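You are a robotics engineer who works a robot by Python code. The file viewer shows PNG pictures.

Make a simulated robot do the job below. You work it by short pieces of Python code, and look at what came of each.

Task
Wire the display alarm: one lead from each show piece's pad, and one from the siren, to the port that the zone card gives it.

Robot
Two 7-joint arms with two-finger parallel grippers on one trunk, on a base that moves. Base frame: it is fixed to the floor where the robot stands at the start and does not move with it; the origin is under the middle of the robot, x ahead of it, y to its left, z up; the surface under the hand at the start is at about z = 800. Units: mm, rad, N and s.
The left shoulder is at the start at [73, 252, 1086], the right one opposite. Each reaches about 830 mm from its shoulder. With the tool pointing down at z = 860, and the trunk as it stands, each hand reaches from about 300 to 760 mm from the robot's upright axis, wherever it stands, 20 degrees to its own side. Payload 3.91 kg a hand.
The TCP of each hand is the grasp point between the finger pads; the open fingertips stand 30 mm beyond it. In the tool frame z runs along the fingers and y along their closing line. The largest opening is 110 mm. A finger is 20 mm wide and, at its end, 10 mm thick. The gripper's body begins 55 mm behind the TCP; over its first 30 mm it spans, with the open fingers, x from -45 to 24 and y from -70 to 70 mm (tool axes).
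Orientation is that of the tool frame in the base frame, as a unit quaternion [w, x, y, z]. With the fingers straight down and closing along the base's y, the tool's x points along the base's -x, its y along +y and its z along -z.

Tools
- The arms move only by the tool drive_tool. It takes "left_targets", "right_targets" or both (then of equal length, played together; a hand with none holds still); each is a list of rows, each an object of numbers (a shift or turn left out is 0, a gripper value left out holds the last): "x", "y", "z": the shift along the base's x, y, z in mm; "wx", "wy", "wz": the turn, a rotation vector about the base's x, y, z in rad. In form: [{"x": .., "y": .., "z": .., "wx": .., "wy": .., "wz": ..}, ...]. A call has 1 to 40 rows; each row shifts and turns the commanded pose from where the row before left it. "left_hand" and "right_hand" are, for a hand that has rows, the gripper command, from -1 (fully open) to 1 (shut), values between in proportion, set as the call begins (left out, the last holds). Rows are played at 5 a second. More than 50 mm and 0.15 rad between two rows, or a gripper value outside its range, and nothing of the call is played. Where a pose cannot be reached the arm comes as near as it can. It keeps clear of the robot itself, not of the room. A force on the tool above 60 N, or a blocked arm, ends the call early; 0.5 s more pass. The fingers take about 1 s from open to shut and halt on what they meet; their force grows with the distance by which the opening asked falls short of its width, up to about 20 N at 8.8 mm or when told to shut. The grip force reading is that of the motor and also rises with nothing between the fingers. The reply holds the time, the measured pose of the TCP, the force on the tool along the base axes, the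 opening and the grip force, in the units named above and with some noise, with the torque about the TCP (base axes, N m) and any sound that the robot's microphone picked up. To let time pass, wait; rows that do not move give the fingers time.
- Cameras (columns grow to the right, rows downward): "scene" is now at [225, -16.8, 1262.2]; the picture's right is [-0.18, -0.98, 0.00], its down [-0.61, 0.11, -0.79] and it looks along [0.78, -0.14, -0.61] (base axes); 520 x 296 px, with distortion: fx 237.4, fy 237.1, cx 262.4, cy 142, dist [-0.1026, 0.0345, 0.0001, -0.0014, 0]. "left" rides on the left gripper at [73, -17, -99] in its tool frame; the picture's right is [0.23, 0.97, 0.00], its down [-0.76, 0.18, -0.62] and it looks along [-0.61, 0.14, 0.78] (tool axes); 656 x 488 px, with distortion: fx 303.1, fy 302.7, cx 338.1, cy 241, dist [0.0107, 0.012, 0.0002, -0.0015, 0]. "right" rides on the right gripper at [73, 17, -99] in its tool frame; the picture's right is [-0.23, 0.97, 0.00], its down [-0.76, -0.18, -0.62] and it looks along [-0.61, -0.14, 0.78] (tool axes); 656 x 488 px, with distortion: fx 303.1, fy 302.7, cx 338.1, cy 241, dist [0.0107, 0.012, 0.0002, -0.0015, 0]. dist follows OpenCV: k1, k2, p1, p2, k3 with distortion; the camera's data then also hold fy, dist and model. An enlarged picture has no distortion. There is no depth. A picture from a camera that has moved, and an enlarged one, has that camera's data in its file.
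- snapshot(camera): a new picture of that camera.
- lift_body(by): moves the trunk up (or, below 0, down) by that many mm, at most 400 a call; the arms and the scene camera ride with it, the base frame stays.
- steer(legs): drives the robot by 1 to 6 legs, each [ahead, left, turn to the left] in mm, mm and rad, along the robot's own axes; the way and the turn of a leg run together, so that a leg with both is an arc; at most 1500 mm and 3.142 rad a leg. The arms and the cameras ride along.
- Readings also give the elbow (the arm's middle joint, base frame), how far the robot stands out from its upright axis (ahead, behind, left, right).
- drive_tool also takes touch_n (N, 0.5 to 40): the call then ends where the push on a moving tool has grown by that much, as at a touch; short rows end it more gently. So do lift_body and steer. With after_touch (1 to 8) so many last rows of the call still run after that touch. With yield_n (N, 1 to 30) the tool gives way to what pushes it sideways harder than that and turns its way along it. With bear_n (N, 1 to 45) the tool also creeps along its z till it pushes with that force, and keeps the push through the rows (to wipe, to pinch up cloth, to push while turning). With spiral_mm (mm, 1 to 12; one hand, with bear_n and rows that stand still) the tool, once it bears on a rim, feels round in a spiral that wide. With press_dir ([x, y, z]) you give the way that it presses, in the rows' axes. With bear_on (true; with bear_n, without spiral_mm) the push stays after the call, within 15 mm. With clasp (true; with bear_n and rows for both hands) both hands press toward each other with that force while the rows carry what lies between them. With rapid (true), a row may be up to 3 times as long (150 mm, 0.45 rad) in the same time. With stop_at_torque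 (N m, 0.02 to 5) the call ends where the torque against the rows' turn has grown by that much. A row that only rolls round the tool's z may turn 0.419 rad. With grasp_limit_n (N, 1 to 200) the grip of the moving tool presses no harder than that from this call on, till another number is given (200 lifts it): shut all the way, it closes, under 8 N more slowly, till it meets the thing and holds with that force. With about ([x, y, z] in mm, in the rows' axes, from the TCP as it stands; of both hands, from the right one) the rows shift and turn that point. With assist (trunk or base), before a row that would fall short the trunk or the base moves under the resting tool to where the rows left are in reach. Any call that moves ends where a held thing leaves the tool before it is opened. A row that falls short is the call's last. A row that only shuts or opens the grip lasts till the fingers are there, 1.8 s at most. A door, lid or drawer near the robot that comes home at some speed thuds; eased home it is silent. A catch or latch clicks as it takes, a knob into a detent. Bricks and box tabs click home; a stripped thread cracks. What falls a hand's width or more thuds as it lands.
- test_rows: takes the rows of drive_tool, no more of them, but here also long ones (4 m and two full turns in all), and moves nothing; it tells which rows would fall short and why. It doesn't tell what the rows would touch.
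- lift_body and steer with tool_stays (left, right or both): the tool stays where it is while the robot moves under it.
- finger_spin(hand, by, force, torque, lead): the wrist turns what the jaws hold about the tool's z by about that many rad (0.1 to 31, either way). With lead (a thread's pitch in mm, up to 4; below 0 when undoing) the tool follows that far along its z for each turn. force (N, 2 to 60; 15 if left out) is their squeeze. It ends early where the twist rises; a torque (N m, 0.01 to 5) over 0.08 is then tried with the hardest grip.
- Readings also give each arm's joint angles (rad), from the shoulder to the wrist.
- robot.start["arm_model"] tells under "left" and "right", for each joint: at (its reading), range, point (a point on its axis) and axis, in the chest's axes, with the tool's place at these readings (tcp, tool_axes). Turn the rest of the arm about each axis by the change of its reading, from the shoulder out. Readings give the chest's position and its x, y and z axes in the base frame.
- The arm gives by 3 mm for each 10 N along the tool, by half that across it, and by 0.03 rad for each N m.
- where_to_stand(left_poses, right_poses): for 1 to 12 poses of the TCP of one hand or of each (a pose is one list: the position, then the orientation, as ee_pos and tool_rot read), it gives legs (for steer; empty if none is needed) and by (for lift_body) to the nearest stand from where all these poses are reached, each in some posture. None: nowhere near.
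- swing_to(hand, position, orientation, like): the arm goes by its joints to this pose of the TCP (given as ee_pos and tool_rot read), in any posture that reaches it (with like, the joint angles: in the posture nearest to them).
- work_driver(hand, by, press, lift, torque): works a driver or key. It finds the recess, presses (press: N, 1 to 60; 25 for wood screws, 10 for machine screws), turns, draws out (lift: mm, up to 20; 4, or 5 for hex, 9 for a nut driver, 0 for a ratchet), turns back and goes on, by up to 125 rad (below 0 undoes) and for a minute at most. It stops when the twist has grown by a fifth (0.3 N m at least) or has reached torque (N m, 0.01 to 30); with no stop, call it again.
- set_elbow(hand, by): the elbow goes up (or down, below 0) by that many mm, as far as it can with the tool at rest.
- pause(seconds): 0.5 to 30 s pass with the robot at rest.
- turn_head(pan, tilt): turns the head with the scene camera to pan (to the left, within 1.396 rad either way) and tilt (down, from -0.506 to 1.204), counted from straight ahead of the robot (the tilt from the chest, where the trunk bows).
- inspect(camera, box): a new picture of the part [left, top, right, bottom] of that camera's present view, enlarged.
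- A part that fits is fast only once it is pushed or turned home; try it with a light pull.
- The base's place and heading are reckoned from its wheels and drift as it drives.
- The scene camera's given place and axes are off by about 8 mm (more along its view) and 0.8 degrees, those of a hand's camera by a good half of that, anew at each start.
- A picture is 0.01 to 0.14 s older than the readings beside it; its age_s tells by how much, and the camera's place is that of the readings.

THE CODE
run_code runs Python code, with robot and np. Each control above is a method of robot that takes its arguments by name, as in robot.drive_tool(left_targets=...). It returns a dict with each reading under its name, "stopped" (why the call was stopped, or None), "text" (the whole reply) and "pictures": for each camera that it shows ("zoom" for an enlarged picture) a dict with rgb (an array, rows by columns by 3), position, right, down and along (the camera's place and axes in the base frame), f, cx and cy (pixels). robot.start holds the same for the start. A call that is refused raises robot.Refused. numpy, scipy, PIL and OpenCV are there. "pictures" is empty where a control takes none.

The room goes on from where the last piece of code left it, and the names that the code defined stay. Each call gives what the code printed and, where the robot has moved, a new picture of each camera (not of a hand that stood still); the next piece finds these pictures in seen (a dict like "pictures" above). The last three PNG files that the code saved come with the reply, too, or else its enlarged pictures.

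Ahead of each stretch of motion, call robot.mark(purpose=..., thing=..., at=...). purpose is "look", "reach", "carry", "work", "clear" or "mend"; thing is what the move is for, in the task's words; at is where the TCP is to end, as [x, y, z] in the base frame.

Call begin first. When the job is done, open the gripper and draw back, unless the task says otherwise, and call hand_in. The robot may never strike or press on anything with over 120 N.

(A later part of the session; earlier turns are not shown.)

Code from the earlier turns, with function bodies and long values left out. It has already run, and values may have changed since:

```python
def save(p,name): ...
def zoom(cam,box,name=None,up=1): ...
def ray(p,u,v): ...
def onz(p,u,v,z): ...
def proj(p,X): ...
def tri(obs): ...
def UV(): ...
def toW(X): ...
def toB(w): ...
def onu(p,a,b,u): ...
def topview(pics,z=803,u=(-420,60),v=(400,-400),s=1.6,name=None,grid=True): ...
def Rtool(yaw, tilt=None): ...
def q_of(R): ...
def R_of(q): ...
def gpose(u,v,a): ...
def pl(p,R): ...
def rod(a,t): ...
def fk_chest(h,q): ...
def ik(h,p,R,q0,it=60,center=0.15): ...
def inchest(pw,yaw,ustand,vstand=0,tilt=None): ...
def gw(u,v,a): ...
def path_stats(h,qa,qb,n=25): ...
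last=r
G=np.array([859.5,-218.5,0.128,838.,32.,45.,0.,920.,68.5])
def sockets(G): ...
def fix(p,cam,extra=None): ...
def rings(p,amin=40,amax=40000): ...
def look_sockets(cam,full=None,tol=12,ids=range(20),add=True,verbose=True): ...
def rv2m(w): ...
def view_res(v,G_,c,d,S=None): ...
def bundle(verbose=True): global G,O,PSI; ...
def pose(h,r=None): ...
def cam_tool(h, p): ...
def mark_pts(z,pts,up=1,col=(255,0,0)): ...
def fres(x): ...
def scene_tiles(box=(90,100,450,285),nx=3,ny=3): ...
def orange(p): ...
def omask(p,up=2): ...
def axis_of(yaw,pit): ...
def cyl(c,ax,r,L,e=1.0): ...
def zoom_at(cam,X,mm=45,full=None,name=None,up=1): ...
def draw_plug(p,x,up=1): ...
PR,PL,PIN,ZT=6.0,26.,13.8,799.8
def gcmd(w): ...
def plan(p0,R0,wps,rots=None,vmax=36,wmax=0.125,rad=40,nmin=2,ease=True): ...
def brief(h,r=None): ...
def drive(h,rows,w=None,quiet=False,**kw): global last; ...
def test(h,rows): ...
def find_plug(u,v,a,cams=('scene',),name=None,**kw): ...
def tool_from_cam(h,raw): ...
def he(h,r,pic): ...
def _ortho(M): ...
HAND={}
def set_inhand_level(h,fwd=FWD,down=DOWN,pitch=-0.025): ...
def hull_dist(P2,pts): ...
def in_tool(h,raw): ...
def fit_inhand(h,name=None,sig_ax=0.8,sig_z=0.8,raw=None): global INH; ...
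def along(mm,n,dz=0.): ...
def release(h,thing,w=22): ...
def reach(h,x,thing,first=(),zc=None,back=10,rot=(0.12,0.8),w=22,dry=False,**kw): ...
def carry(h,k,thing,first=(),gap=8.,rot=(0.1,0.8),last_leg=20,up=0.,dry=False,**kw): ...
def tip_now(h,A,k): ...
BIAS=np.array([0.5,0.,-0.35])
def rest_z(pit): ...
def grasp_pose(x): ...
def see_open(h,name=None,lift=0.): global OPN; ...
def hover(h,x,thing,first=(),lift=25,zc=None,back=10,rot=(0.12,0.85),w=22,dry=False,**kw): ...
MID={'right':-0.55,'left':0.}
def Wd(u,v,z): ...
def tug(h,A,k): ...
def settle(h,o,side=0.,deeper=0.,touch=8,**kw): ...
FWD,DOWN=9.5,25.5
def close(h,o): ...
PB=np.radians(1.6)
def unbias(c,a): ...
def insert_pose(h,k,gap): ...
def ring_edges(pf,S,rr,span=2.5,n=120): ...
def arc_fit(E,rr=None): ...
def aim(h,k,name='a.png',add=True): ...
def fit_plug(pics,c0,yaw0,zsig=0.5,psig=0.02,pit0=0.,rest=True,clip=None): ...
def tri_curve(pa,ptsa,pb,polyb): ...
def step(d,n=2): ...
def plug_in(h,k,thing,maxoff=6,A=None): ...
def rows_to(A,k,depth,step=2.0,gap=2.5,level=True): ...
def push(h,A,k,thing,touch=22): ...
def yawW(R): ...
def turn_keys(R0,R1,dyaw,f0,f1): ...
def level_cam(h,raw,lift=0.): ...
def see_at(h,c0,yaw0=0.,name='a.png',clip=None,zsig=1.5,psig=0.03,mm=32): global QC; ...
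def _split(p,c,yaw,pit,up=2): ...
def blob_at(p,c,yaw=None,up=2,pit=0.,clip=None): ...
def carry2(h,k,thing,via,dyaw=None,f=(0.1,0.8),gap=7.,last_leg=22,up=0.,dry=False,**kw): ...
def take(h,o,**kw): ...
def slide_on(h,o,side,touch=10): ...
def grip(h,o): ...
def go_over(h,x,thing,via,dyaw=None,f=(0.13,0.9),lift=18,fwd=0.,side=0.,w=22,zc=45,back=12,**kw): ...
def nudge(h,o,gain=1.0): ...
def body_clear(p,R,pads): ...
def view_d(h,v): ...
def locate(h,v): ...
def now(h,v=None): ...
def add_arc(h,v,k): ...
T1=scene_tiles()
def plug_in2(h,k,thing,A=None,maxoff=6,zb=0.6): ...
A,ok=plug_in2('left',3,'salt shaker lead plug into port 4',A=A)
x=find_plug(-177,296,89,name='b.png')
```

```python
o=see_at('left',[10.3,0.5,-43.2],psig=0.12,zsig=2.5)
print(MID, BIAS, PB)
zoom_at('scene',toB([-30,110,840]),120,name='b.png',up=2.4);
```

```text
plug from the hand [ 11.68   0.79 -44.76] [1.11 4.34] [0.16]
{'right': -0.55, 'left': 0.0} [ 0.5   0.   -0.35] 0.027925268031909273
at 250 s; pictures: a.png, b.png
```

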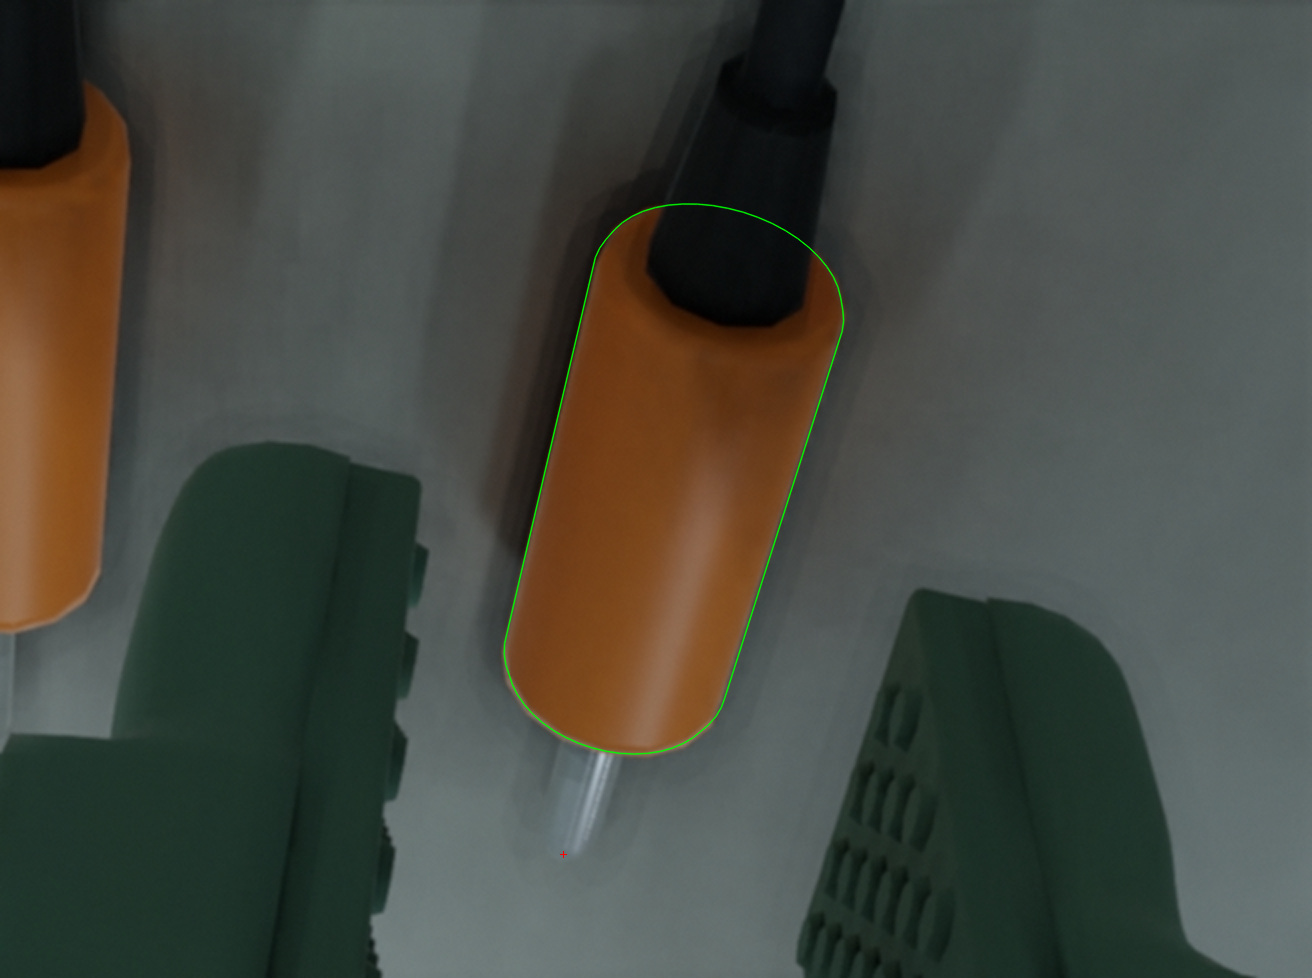

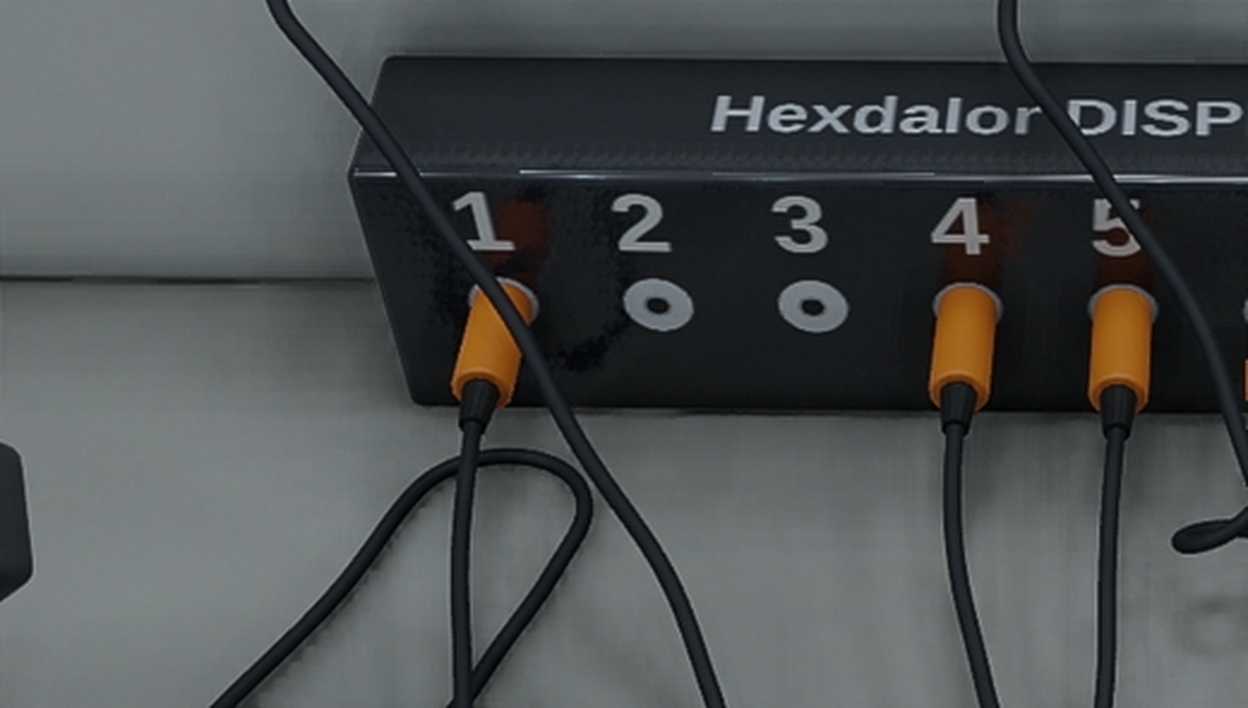

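```python
def settle2(h,o,touch=8,fwd=FWD+0.4,side=0.):
    p,R=pose(h); Lf=R@Rtool(0.).T; c=p+Lf@o[0]; a=Lf@axis_of(o[1],0.)
    Rn=Rtool(np.arctan2(a[1],a[0])-0.005); Ln=Rn@Rtool(0.).T
    pg=c-Ln@np.array([fwd,MID[h]-side,-DOWN]); d=pg-p; print('plug',toW(c),'goal',toW(pg))
    rows=plan(p,R,[p+d-np.array([0,0,d[2]*0.6]),pg],[(0.55,Rn)],vmax=12,rad=6)
    drive(h,rows,touch_n=touch)
    return see_at(h,[FWD,0,-DOWN],name='a.png',psig=0.06)
oo=(np.array([11.3,0.7,-44.4]),o[1],o[2])
o=settle2('left',oo); ok=grip('left',o); print(ok)
T1=scene_tiles(); topview(T1,z=803,u=(-400,60),v=(380,-180),s=2.2,name='c.png');
```

```text
plug [-178.92  292.68  805.89] goal [-179.46  282.8   831.39]
t=251.7 left W=[-180.23  282.99  832.  ] yaw=86.7 tilt=20.0 F(u,v,z)=[-0.43 -0.25  3.2 ] open=21.2 gf=0.0 q=[ 2.23  0.81 -1.97  1.88 -1.78  1.54 -0.56] elbow=[-359.  454. 1108.] stop=None
    left joints allow a turn about the tool's z of: [2.443, -3.665]
plug from the hand [  9.94  -0.01 -26.05] [ 0.18 -0.93] [0.2]
t=252.2 left W=[-179.05  283.66  831.6 ] yaw=86.6 tilt=20.0 F(u,v,z)=[ 0.66 -0.37  3.1 ] open=10.3 gf=19.8 q=[ 2.23  0.8  -1.97  1.87 -1.77  1.54 -0.57] elbow=[-359.  454. 1108.] stop=None
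    left joints allow a turn about the tool's z of: [2.443, -3.665]
ODD OPENING
False
at 252 s; pictures: scene, left, a.png, c.png
```

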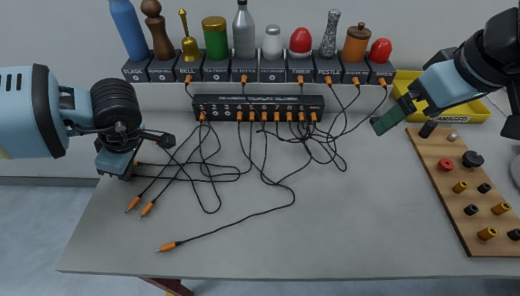

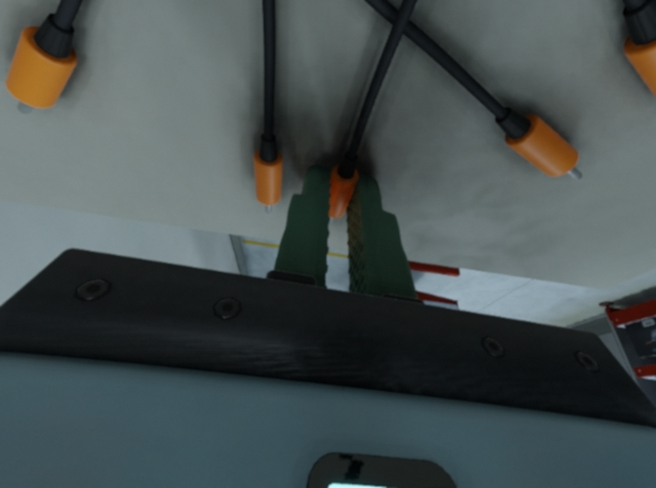

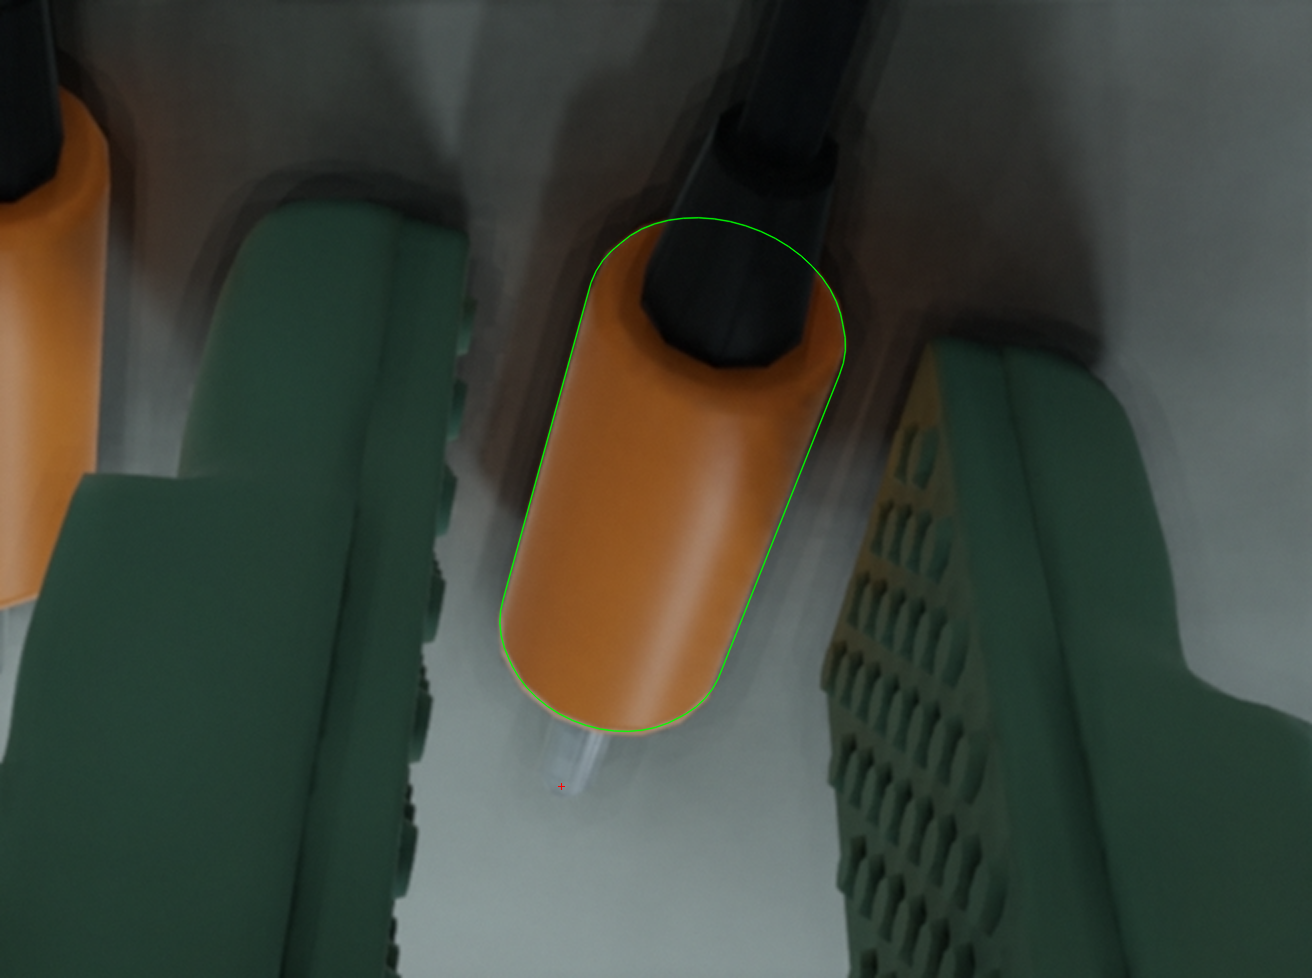

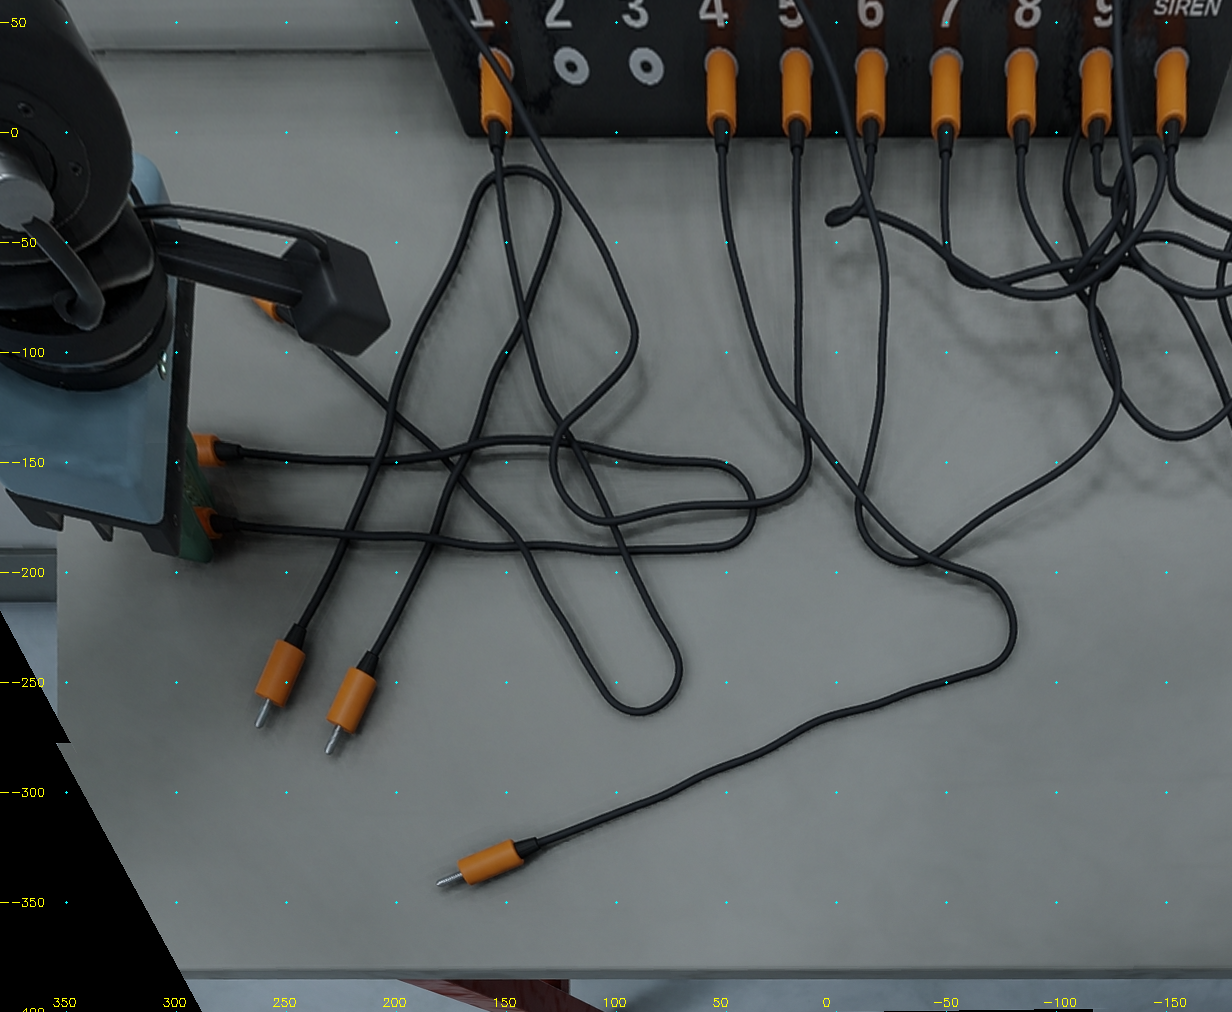

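```python
HAND['left']=fit_inhand('left','b.png')
p_,R_=insert_pose('left',2,-PIN); print(toW(p_), body_clear(p_,R_,[12,14]))
zoom_at('scene',toB([-80,110,830]),120,name='c.png',up=2.4);
```

```text
in hand [  9.8   -0.37 -26.16] [-0.63  1.01] tip [ 36.6   -0.67 -25.68] n 117 med 0.037
[-23.57  80.26 855.79] [20.4, 5.9]
at 252 s; pictures: b.png, c.png
```

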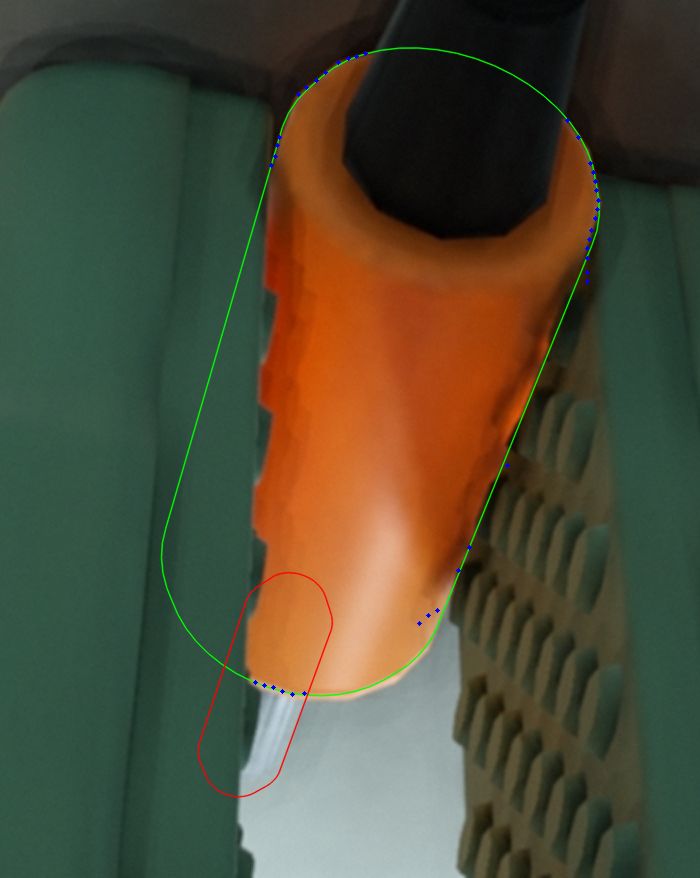

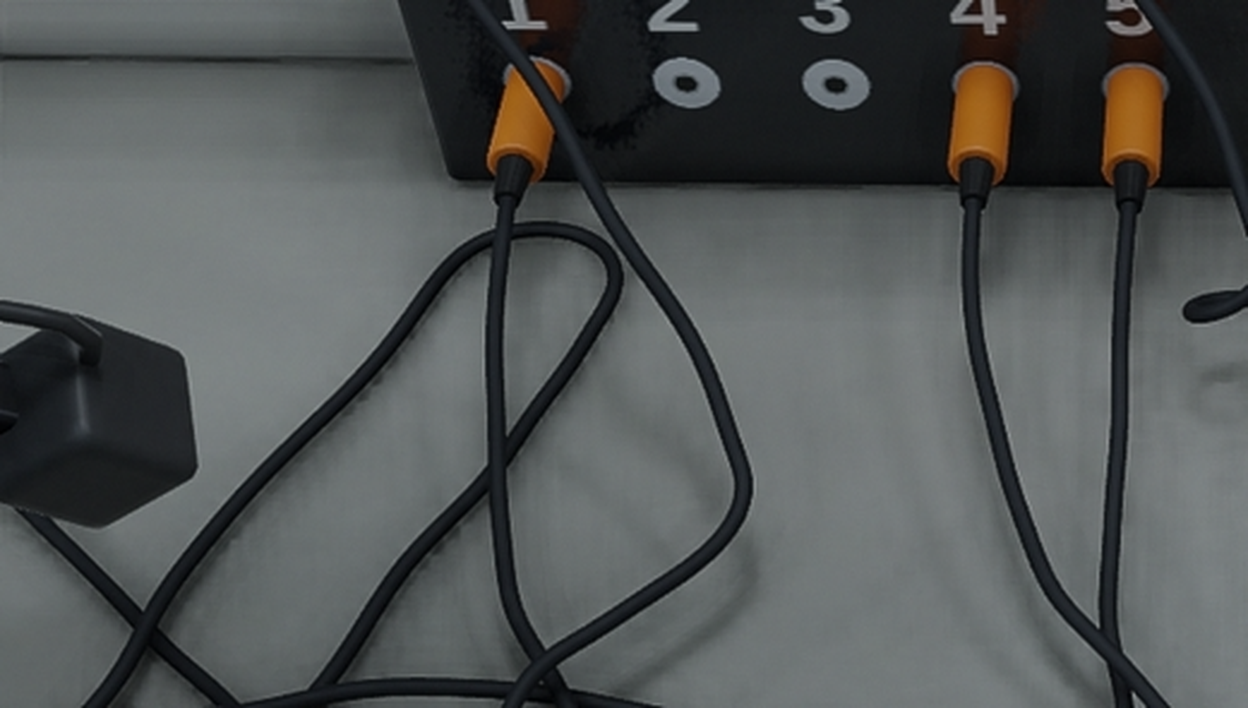

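```python
ok=carry2('left',2,'flask lead, first plug to port 3',[('d',Wd(0,-4,45)),[-170,190,897],[-130,100,902],[-85,74,880]],dyaw=np.radians(-87),f=(0.1,0.75),last_leg=18)
if ok:
    A=aim('left',2)
    zoom_at('left',sockets(G)[2],35,name='b.png',up=1.5)
```

```text
t=256.4 left W=[-42.87  81.06 856.2 ] yaw=0.7 tilt=20.8 F(u,v,z)=[-0.12 -0.19 -0.2 ] open=10.3 gf=19.9 q=[ 2.2   0.36 -1.87  1.46 -1.79  1.16 -1.96] elbow=[-284.  328. 1108.] stop=None
    left joints allow a turn about the tool's z of: [1.047, -5.585]
aim [-45.37  80.26 855.79]
arc [ 0.76 -0.17] 33
in hand [ 10.63  -0.21 -26.82] [-0.46  2.6 ] tip [ 37.4   -0.42 -25.6 ] n 158 med 0.035
view corr [ 2.87 -1.41 -0.04] [-0.    0.01  0.  ] rms 0.001 n 1
tip-socket [-6.77  1.99  0.29] axis yaw,pitch [0.4  1.72] rings [2]
at 256 s; pictures: scene, left, a.png, b.png
```

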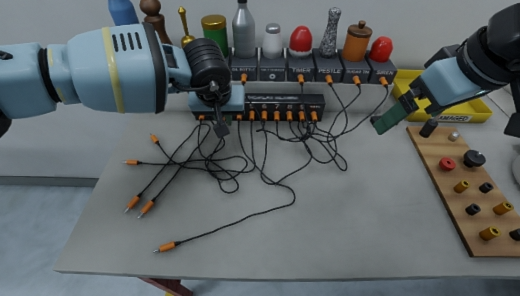

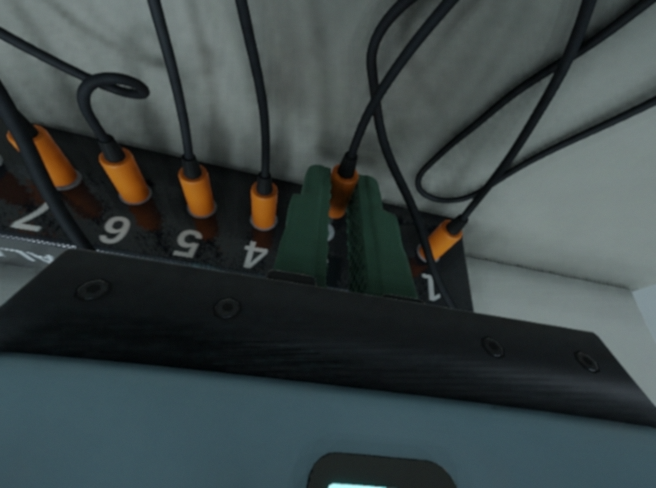

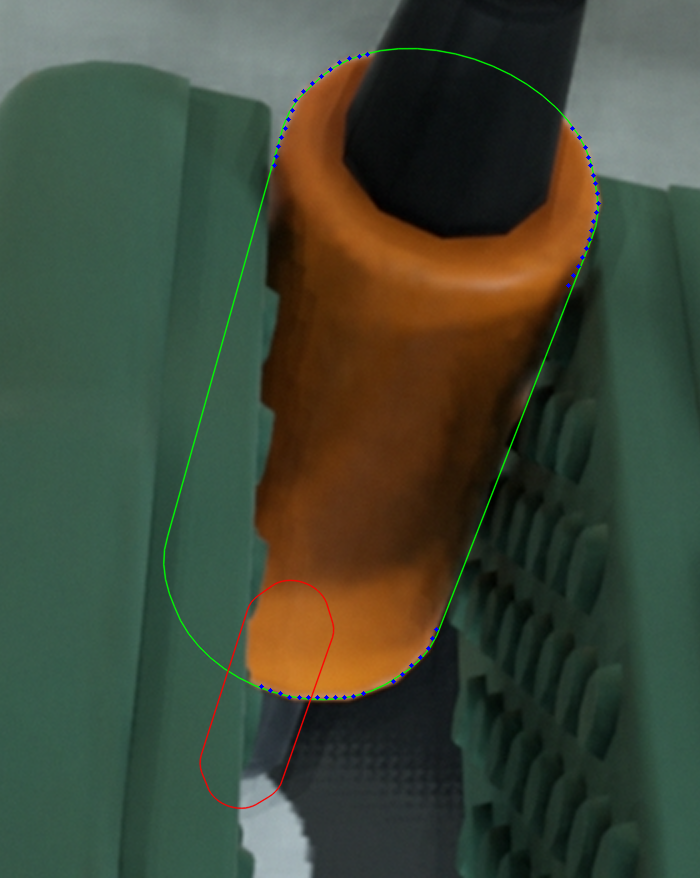

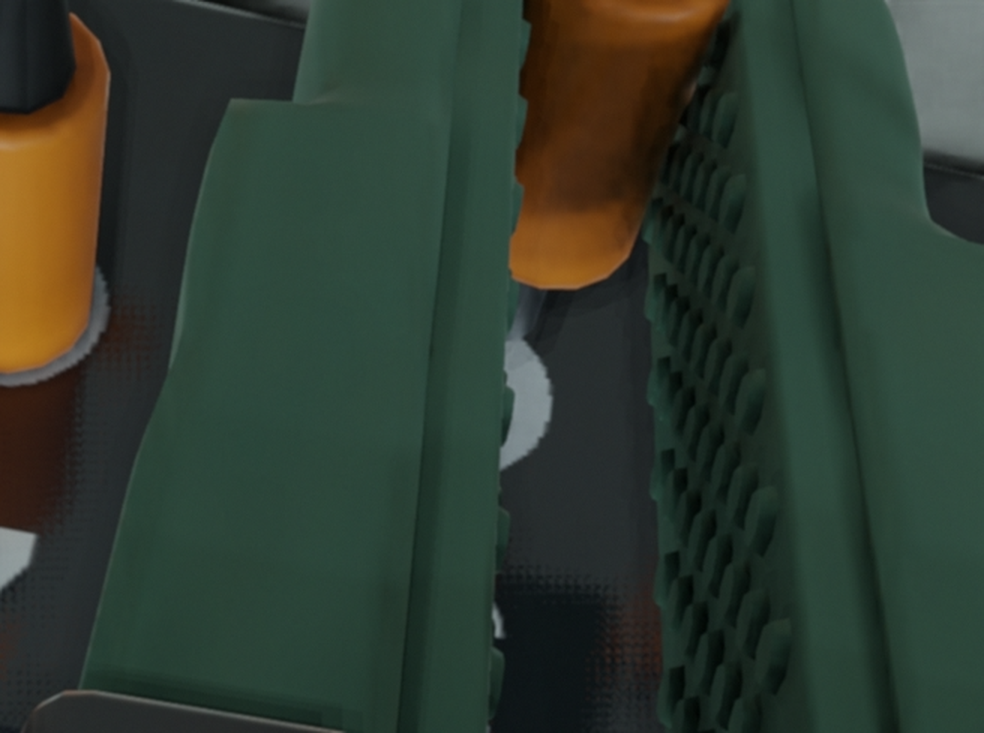

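```python
A,ok=plug_in2('left',2,'flask lead plug into port 3',A=A); print(ok)
zoom_at('left',sockets(G)[2],35,name='b.png',up=1.5);
T1=scene_tiles(); topview(T1,z=803,u=(-400,60),v=(380,-180),s=2.2,name='c.png');
```

```text
arc [1.36 0.05] 39
in hand [ 10.6   -0.2  -26.82] [-0.37  2.5 ] tip [ 37.38  -0.37 -25.65] n 166 med 0.033
view corr [ 2.33 -1.69 -0.05] [-0.    0.02  0.  ] rms 0.002 n 1
tip-socket [-1.55 -0.06 -0.39] axis yaw,pitch [-0.02 -0.03] rings [2]
t=258.9 left W=[-30.34  77.88 857.4 ] yaw=0.1 tilt=18.9 F(u,v,z)=[-3.17  0.45  1.4 ] open=10.3 gf=19.6 q=[ 2.19  0.32 -1.85  1.36 -1.74  1.17 -2.05] elbow=[-281.  313. 1102.] stop=None
    left joints allow a turn about the tool's z of: [0.873, -5.585]
tip-socket [ 6.05 -0.97  1.79] rings 0
t=260.2 left W=[-21.23  78.39 857.4 ] yaw=0.2 tilt=18.1 F(u,v,z)=[-14.06   0.23   0.4 ] open=10.3 gf=19.8 q=[ 2.18  0.3  -1.84  1.29 -1.71  1.18 -2.1 ] elbow=[-276.  304. 1099.] stop=None
    left joints allow a turn about the tool's z of: [0.873, -5.236] | heard: snap
tip-socket [14.87  1.48 -0.25] rings 0
pull 2.2 N []
tip-socket [14.28 -0.56  0.7 ] rings 0
True
at 261 s; pictures: scene, left, a.png, b.png, c.png
```

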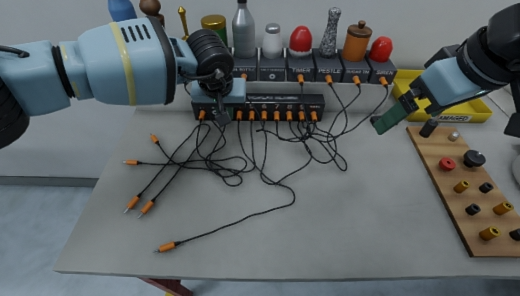

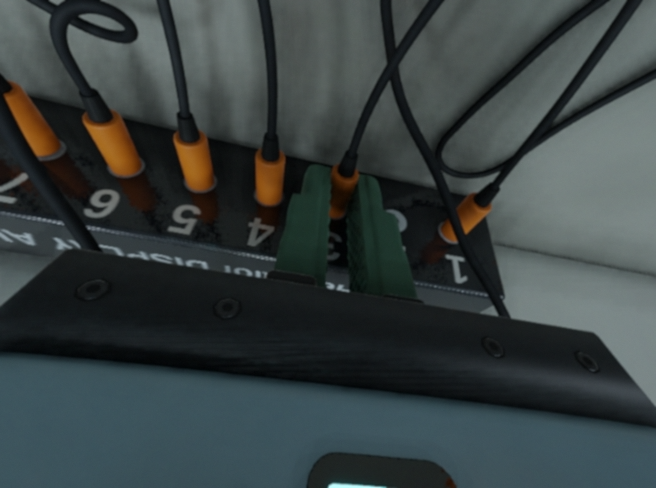

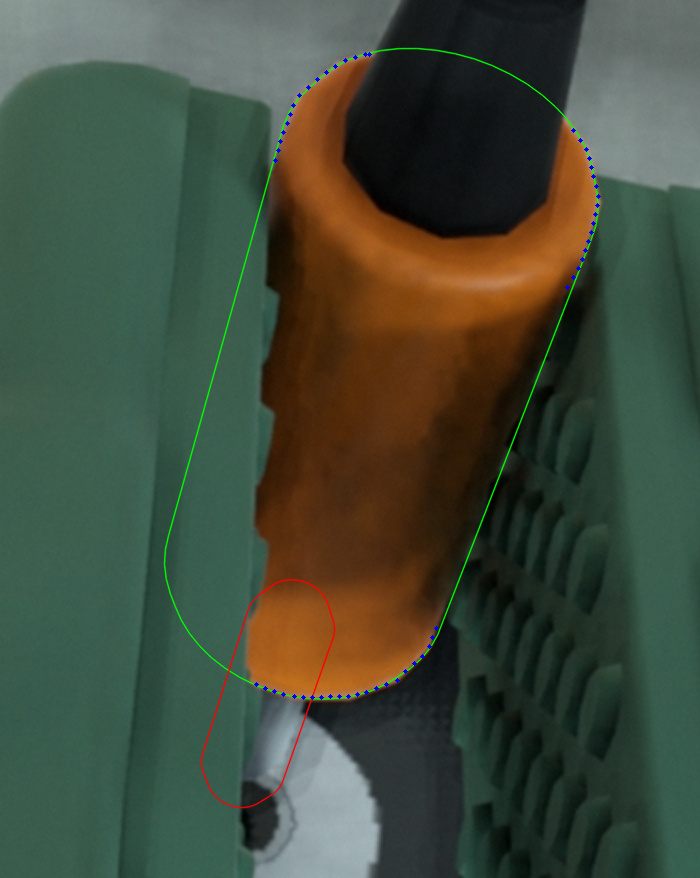

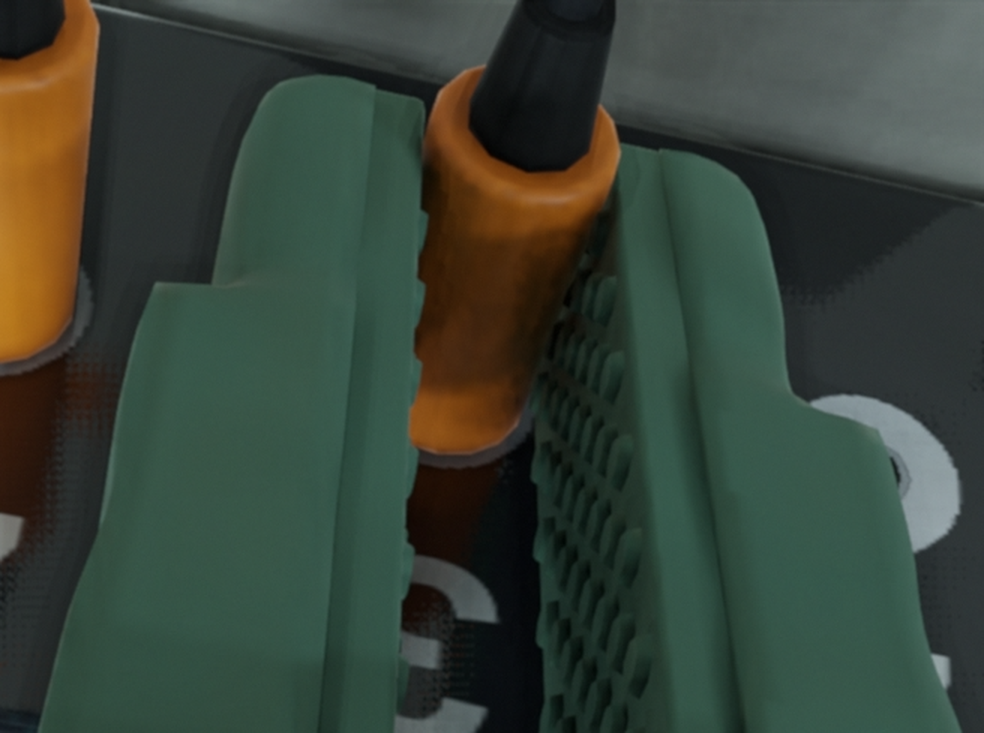

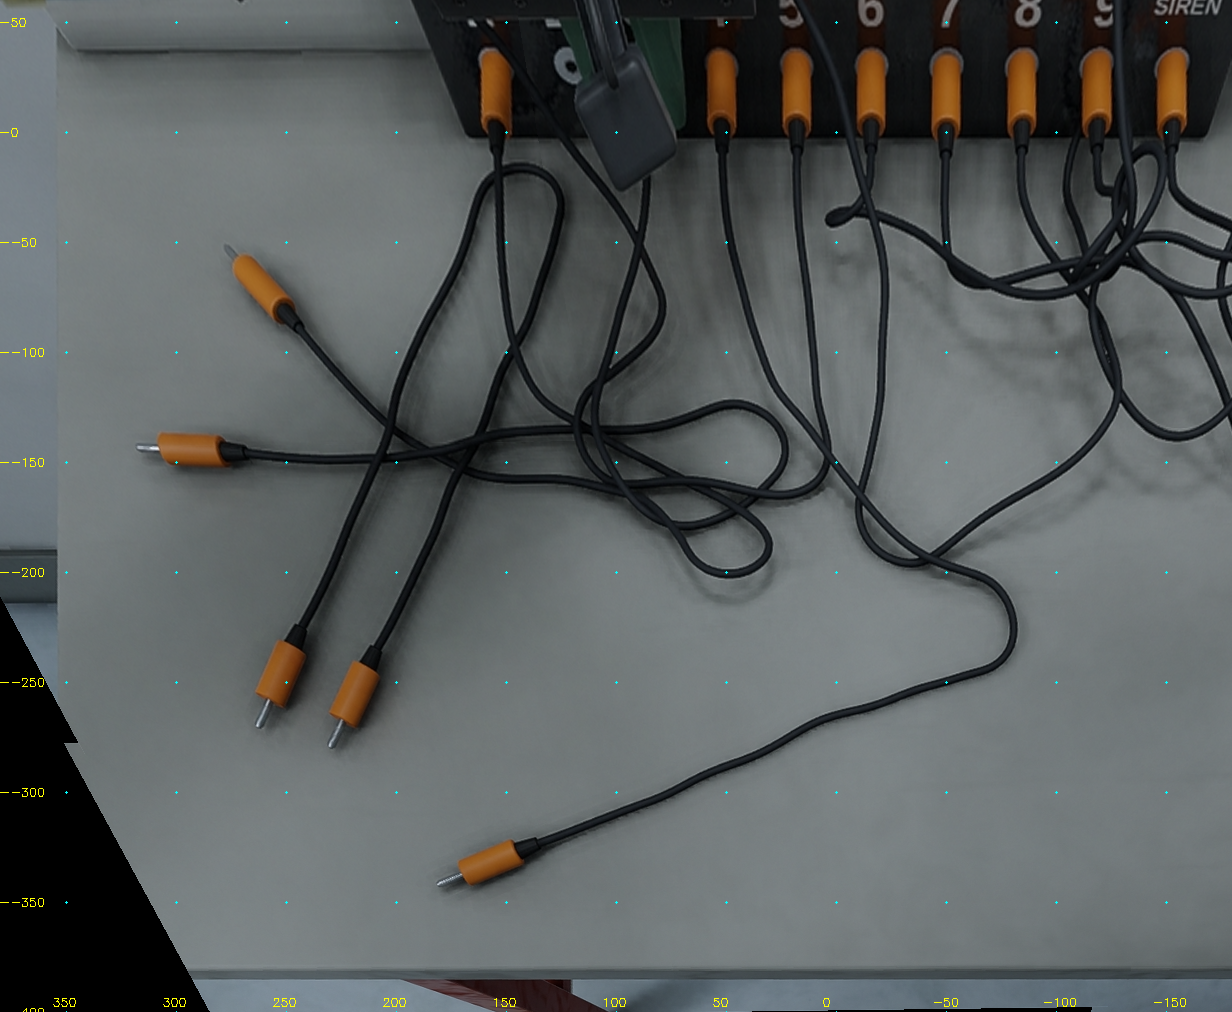

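```python
pl=fix(robot.snapshot(camera='left')['pictures']['left'],'left')
ps=T1[0]
print('scene cam',toW(ps['position']),'left cam',toW(pl['position']))
def ray(p,px):
    d=np.array(p['along'])+np.array(p['right'])*(px[0]-p['cx'])/p['f']+np.array(p['down'])*(px[1]-p['cy'])/p['f']; return d/np.linalg.norm(d)
def tv2W(x,y,z=803): return np.array([60-y/2.2,380-x/2.2,z])
curve=np.array([tv2W(*q) for q in [(480,22),(515,62),(560,128),(600,185),(640,240),(660,290),(655,330),(620,360),(585,395)]])
cv_=np.concatenate([np.linspace(curve[i],curve[i+1],30) for i in range(len(curve)-1)])
cs=np.array(ps['position'])
for px in [(505,312),(480,262),(455,218),(435,172),(415,135),(398,95),(388,50),(386,10)]:
    d=ray(pl,px); best=None
    for w in cv_:
        e=toB(w)-cs; e/=np.linalg.norm(e); M=np.c_[d,-e]; t=np.linalg.lstsq(M,cs-pl['position'],rcond=None)[0]
        P=pl['position']+d*t[0]; err=np.linalg.norm(P-(cs+e*t[1]))
        if best is None or err<best[0]: best=(err,toW(P))
    print(px,best)
```

```text
scene cam [-458.97  -16.51 1244.07] left cam [-117.03   60.81  927.63]
(505, 312) (np.float64(7.646783206230195), array([-43.95, 123.61, 893.33]))
(480, 262) (np.float64(0.07060860777026585), array([-25.12, 133.48, 864.92]))
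(455, 218) (np.float64(0.055969245207183806), array([-30.4 , 121.76, 849.69]))
(435, 172) (np.float64(0.14565438911299813), array([-38.36, 110.43, 834.94]))
(415, 135) (np.float64(0.1544567417088348), array([-41.08, 101.59, 818.43]))
(398, 95) (np.float64(0.1650924149846712), array([ 66.27, 142.64, 600.58]))
(388, 50) (np.float64(0.0023265121804555166), array([-51.89,  85.96, 777.27]))
(386, 10) (np.float64(2.8790384060105194), array([-77.16,  75.72, 809.44]))
at 261 s; pictures: none, as the robot has not moved
```

```python
x=find_plug(-246,252,160,name='b.png')
if abs(x[4])<0.1: x[4]=0.
release('left','flask lead plug',w=19)
o=go_over('left',x,'tea caddy lead, first plug',[('d',Wd(-20,0,34)),[-85,90,925],[-170,170,920]],w=21)
```

```text
plug [-247.13  251.2   804.89] [156.58   0.51] [0.14]
t=267.7 left W=[-239.86  245.55  848.1 ] yaw=156.1 tilt=19.7 F(u,v,z)=[ 0.29 -0.13  0.2 ] open=20.8 gf=0.1 q=[ 2.26  0.81 -1.96  1.87 -1.35  1.56  0.57] elbow=[-362.  453. 1116.] stop=None
    left joints allow a turn about the tool's z of: [3.491, -2.618]
aim [-238.41  247.43  848.3 ]
plug from the hand [ 10.89  -0.95 -43.13] [0.38 0.87] [0.21]
at 268 s; pictures: scene, left, b.png, a.png
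```

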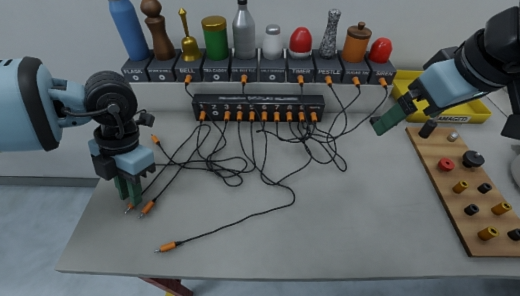

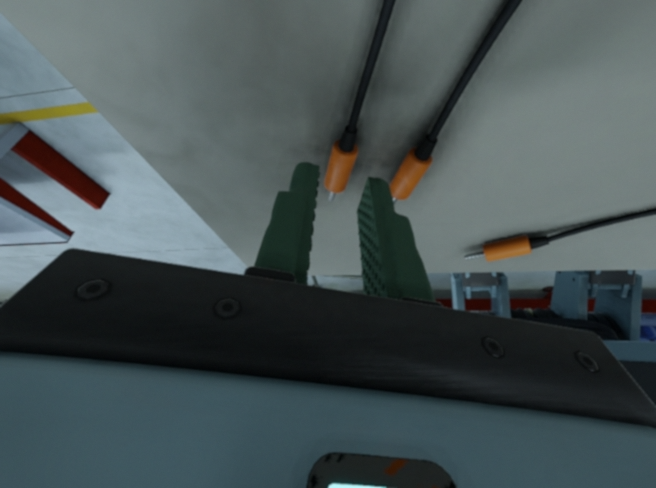

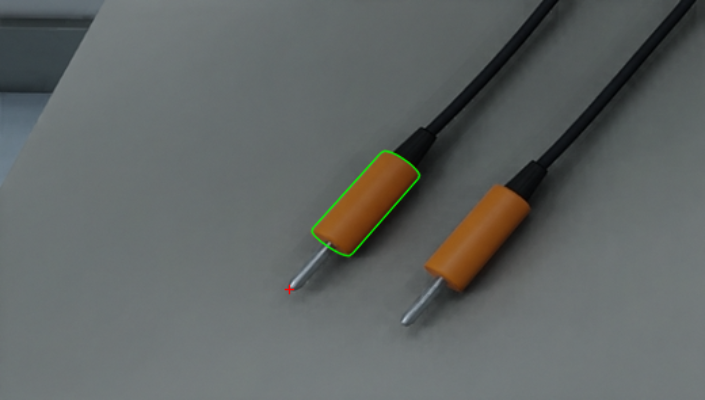

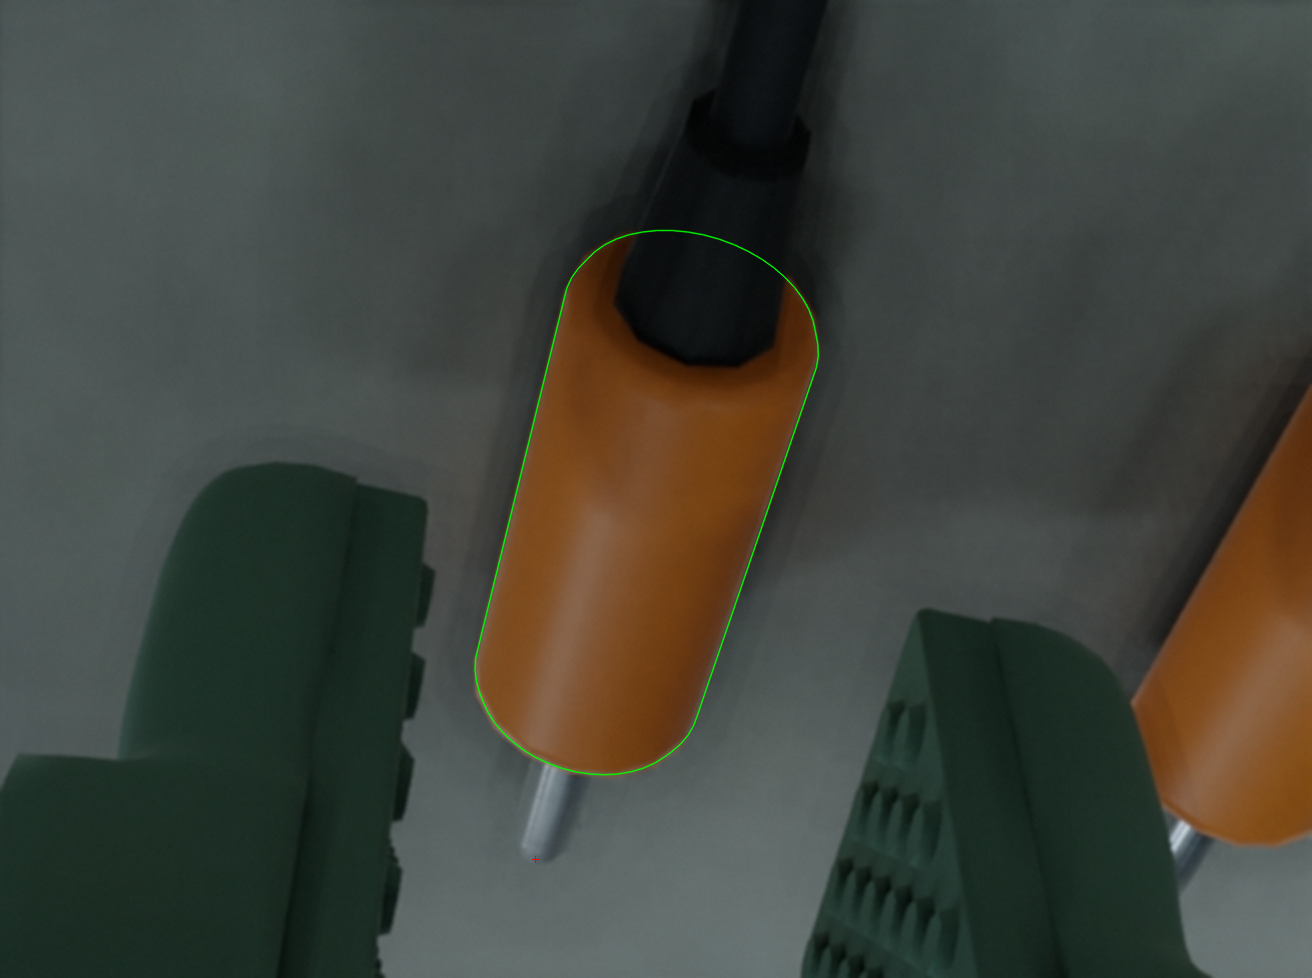

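```python
def grip2(h,o):
    if o is not None and 7.3<o[0][0]<11.6 and -27.2<o[0][2]<-22 and abs(o[1])<0.2:
        close(h,o); HAND[h]=fit_inhand(h,'b.png')
        if not 10.1<last[h+'_opening']<11.9: print('ODD OPENING'); return False
        return True
    print('NOT CLOSED'); return False
o=settle2('left',o,fwd=FWD+0.8); ok=grip2('left',o); print(ok)
if ok:
    p_,R_=insert_pose('left',1,-PIN); print(toW(p_), body_clear(p_,R_,[12,14]))
T1=scene_tiles(); topview(T1,z=803,u=(-400,60),v=(380,-180),s=2.2,name='c.png');
```

```text
plug [-249.22  250.71  804.91] goal [-239.8   246.55  830.41]
t=268.9 left W=[-237.22  247.57  831.3 ] yaw=156.0 tilt=20.1 F(u,v,z)=[ 0.8  -0.09  0.8 ] open=20.8 gf=0.5 q=[ 2.27  0.8  -2.    1.86 -1.35  1.53  0.56] elbow=[-356.  451. 1110.] stop=None
    left joints allow a turn about the tool's z of: [3.491, -2.443]
plug from the hand [ 10.11   0.42 -26.17] [ 0.52 -0.27] [0.24]
t=269.4 left W=[-237.23  247.47  831.3 ] yaw=156.0 tilt=20.1 F(u,v,z)=[-0.18  0.22 -0.9 ] open=11.0 gf=19.7 q=[ 2.27  0.8  -2.    1.86 -1.35  1.53  0.56] elbow=[-356.  451. 1110.] stop=None
    left joints allow a turn about the tool's z of: [3.491, -2.443]
in hand [ 10.11  -0.3  -26.46] [0.11 2.45] tip [ 36.88  -0.25 -25.31] n 122 med 0.022
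True
[-23.2  112.32 856.36] [5.2, 8.1]
at 269 s; pictures: scene, left, a.png, b.png, c.png
```

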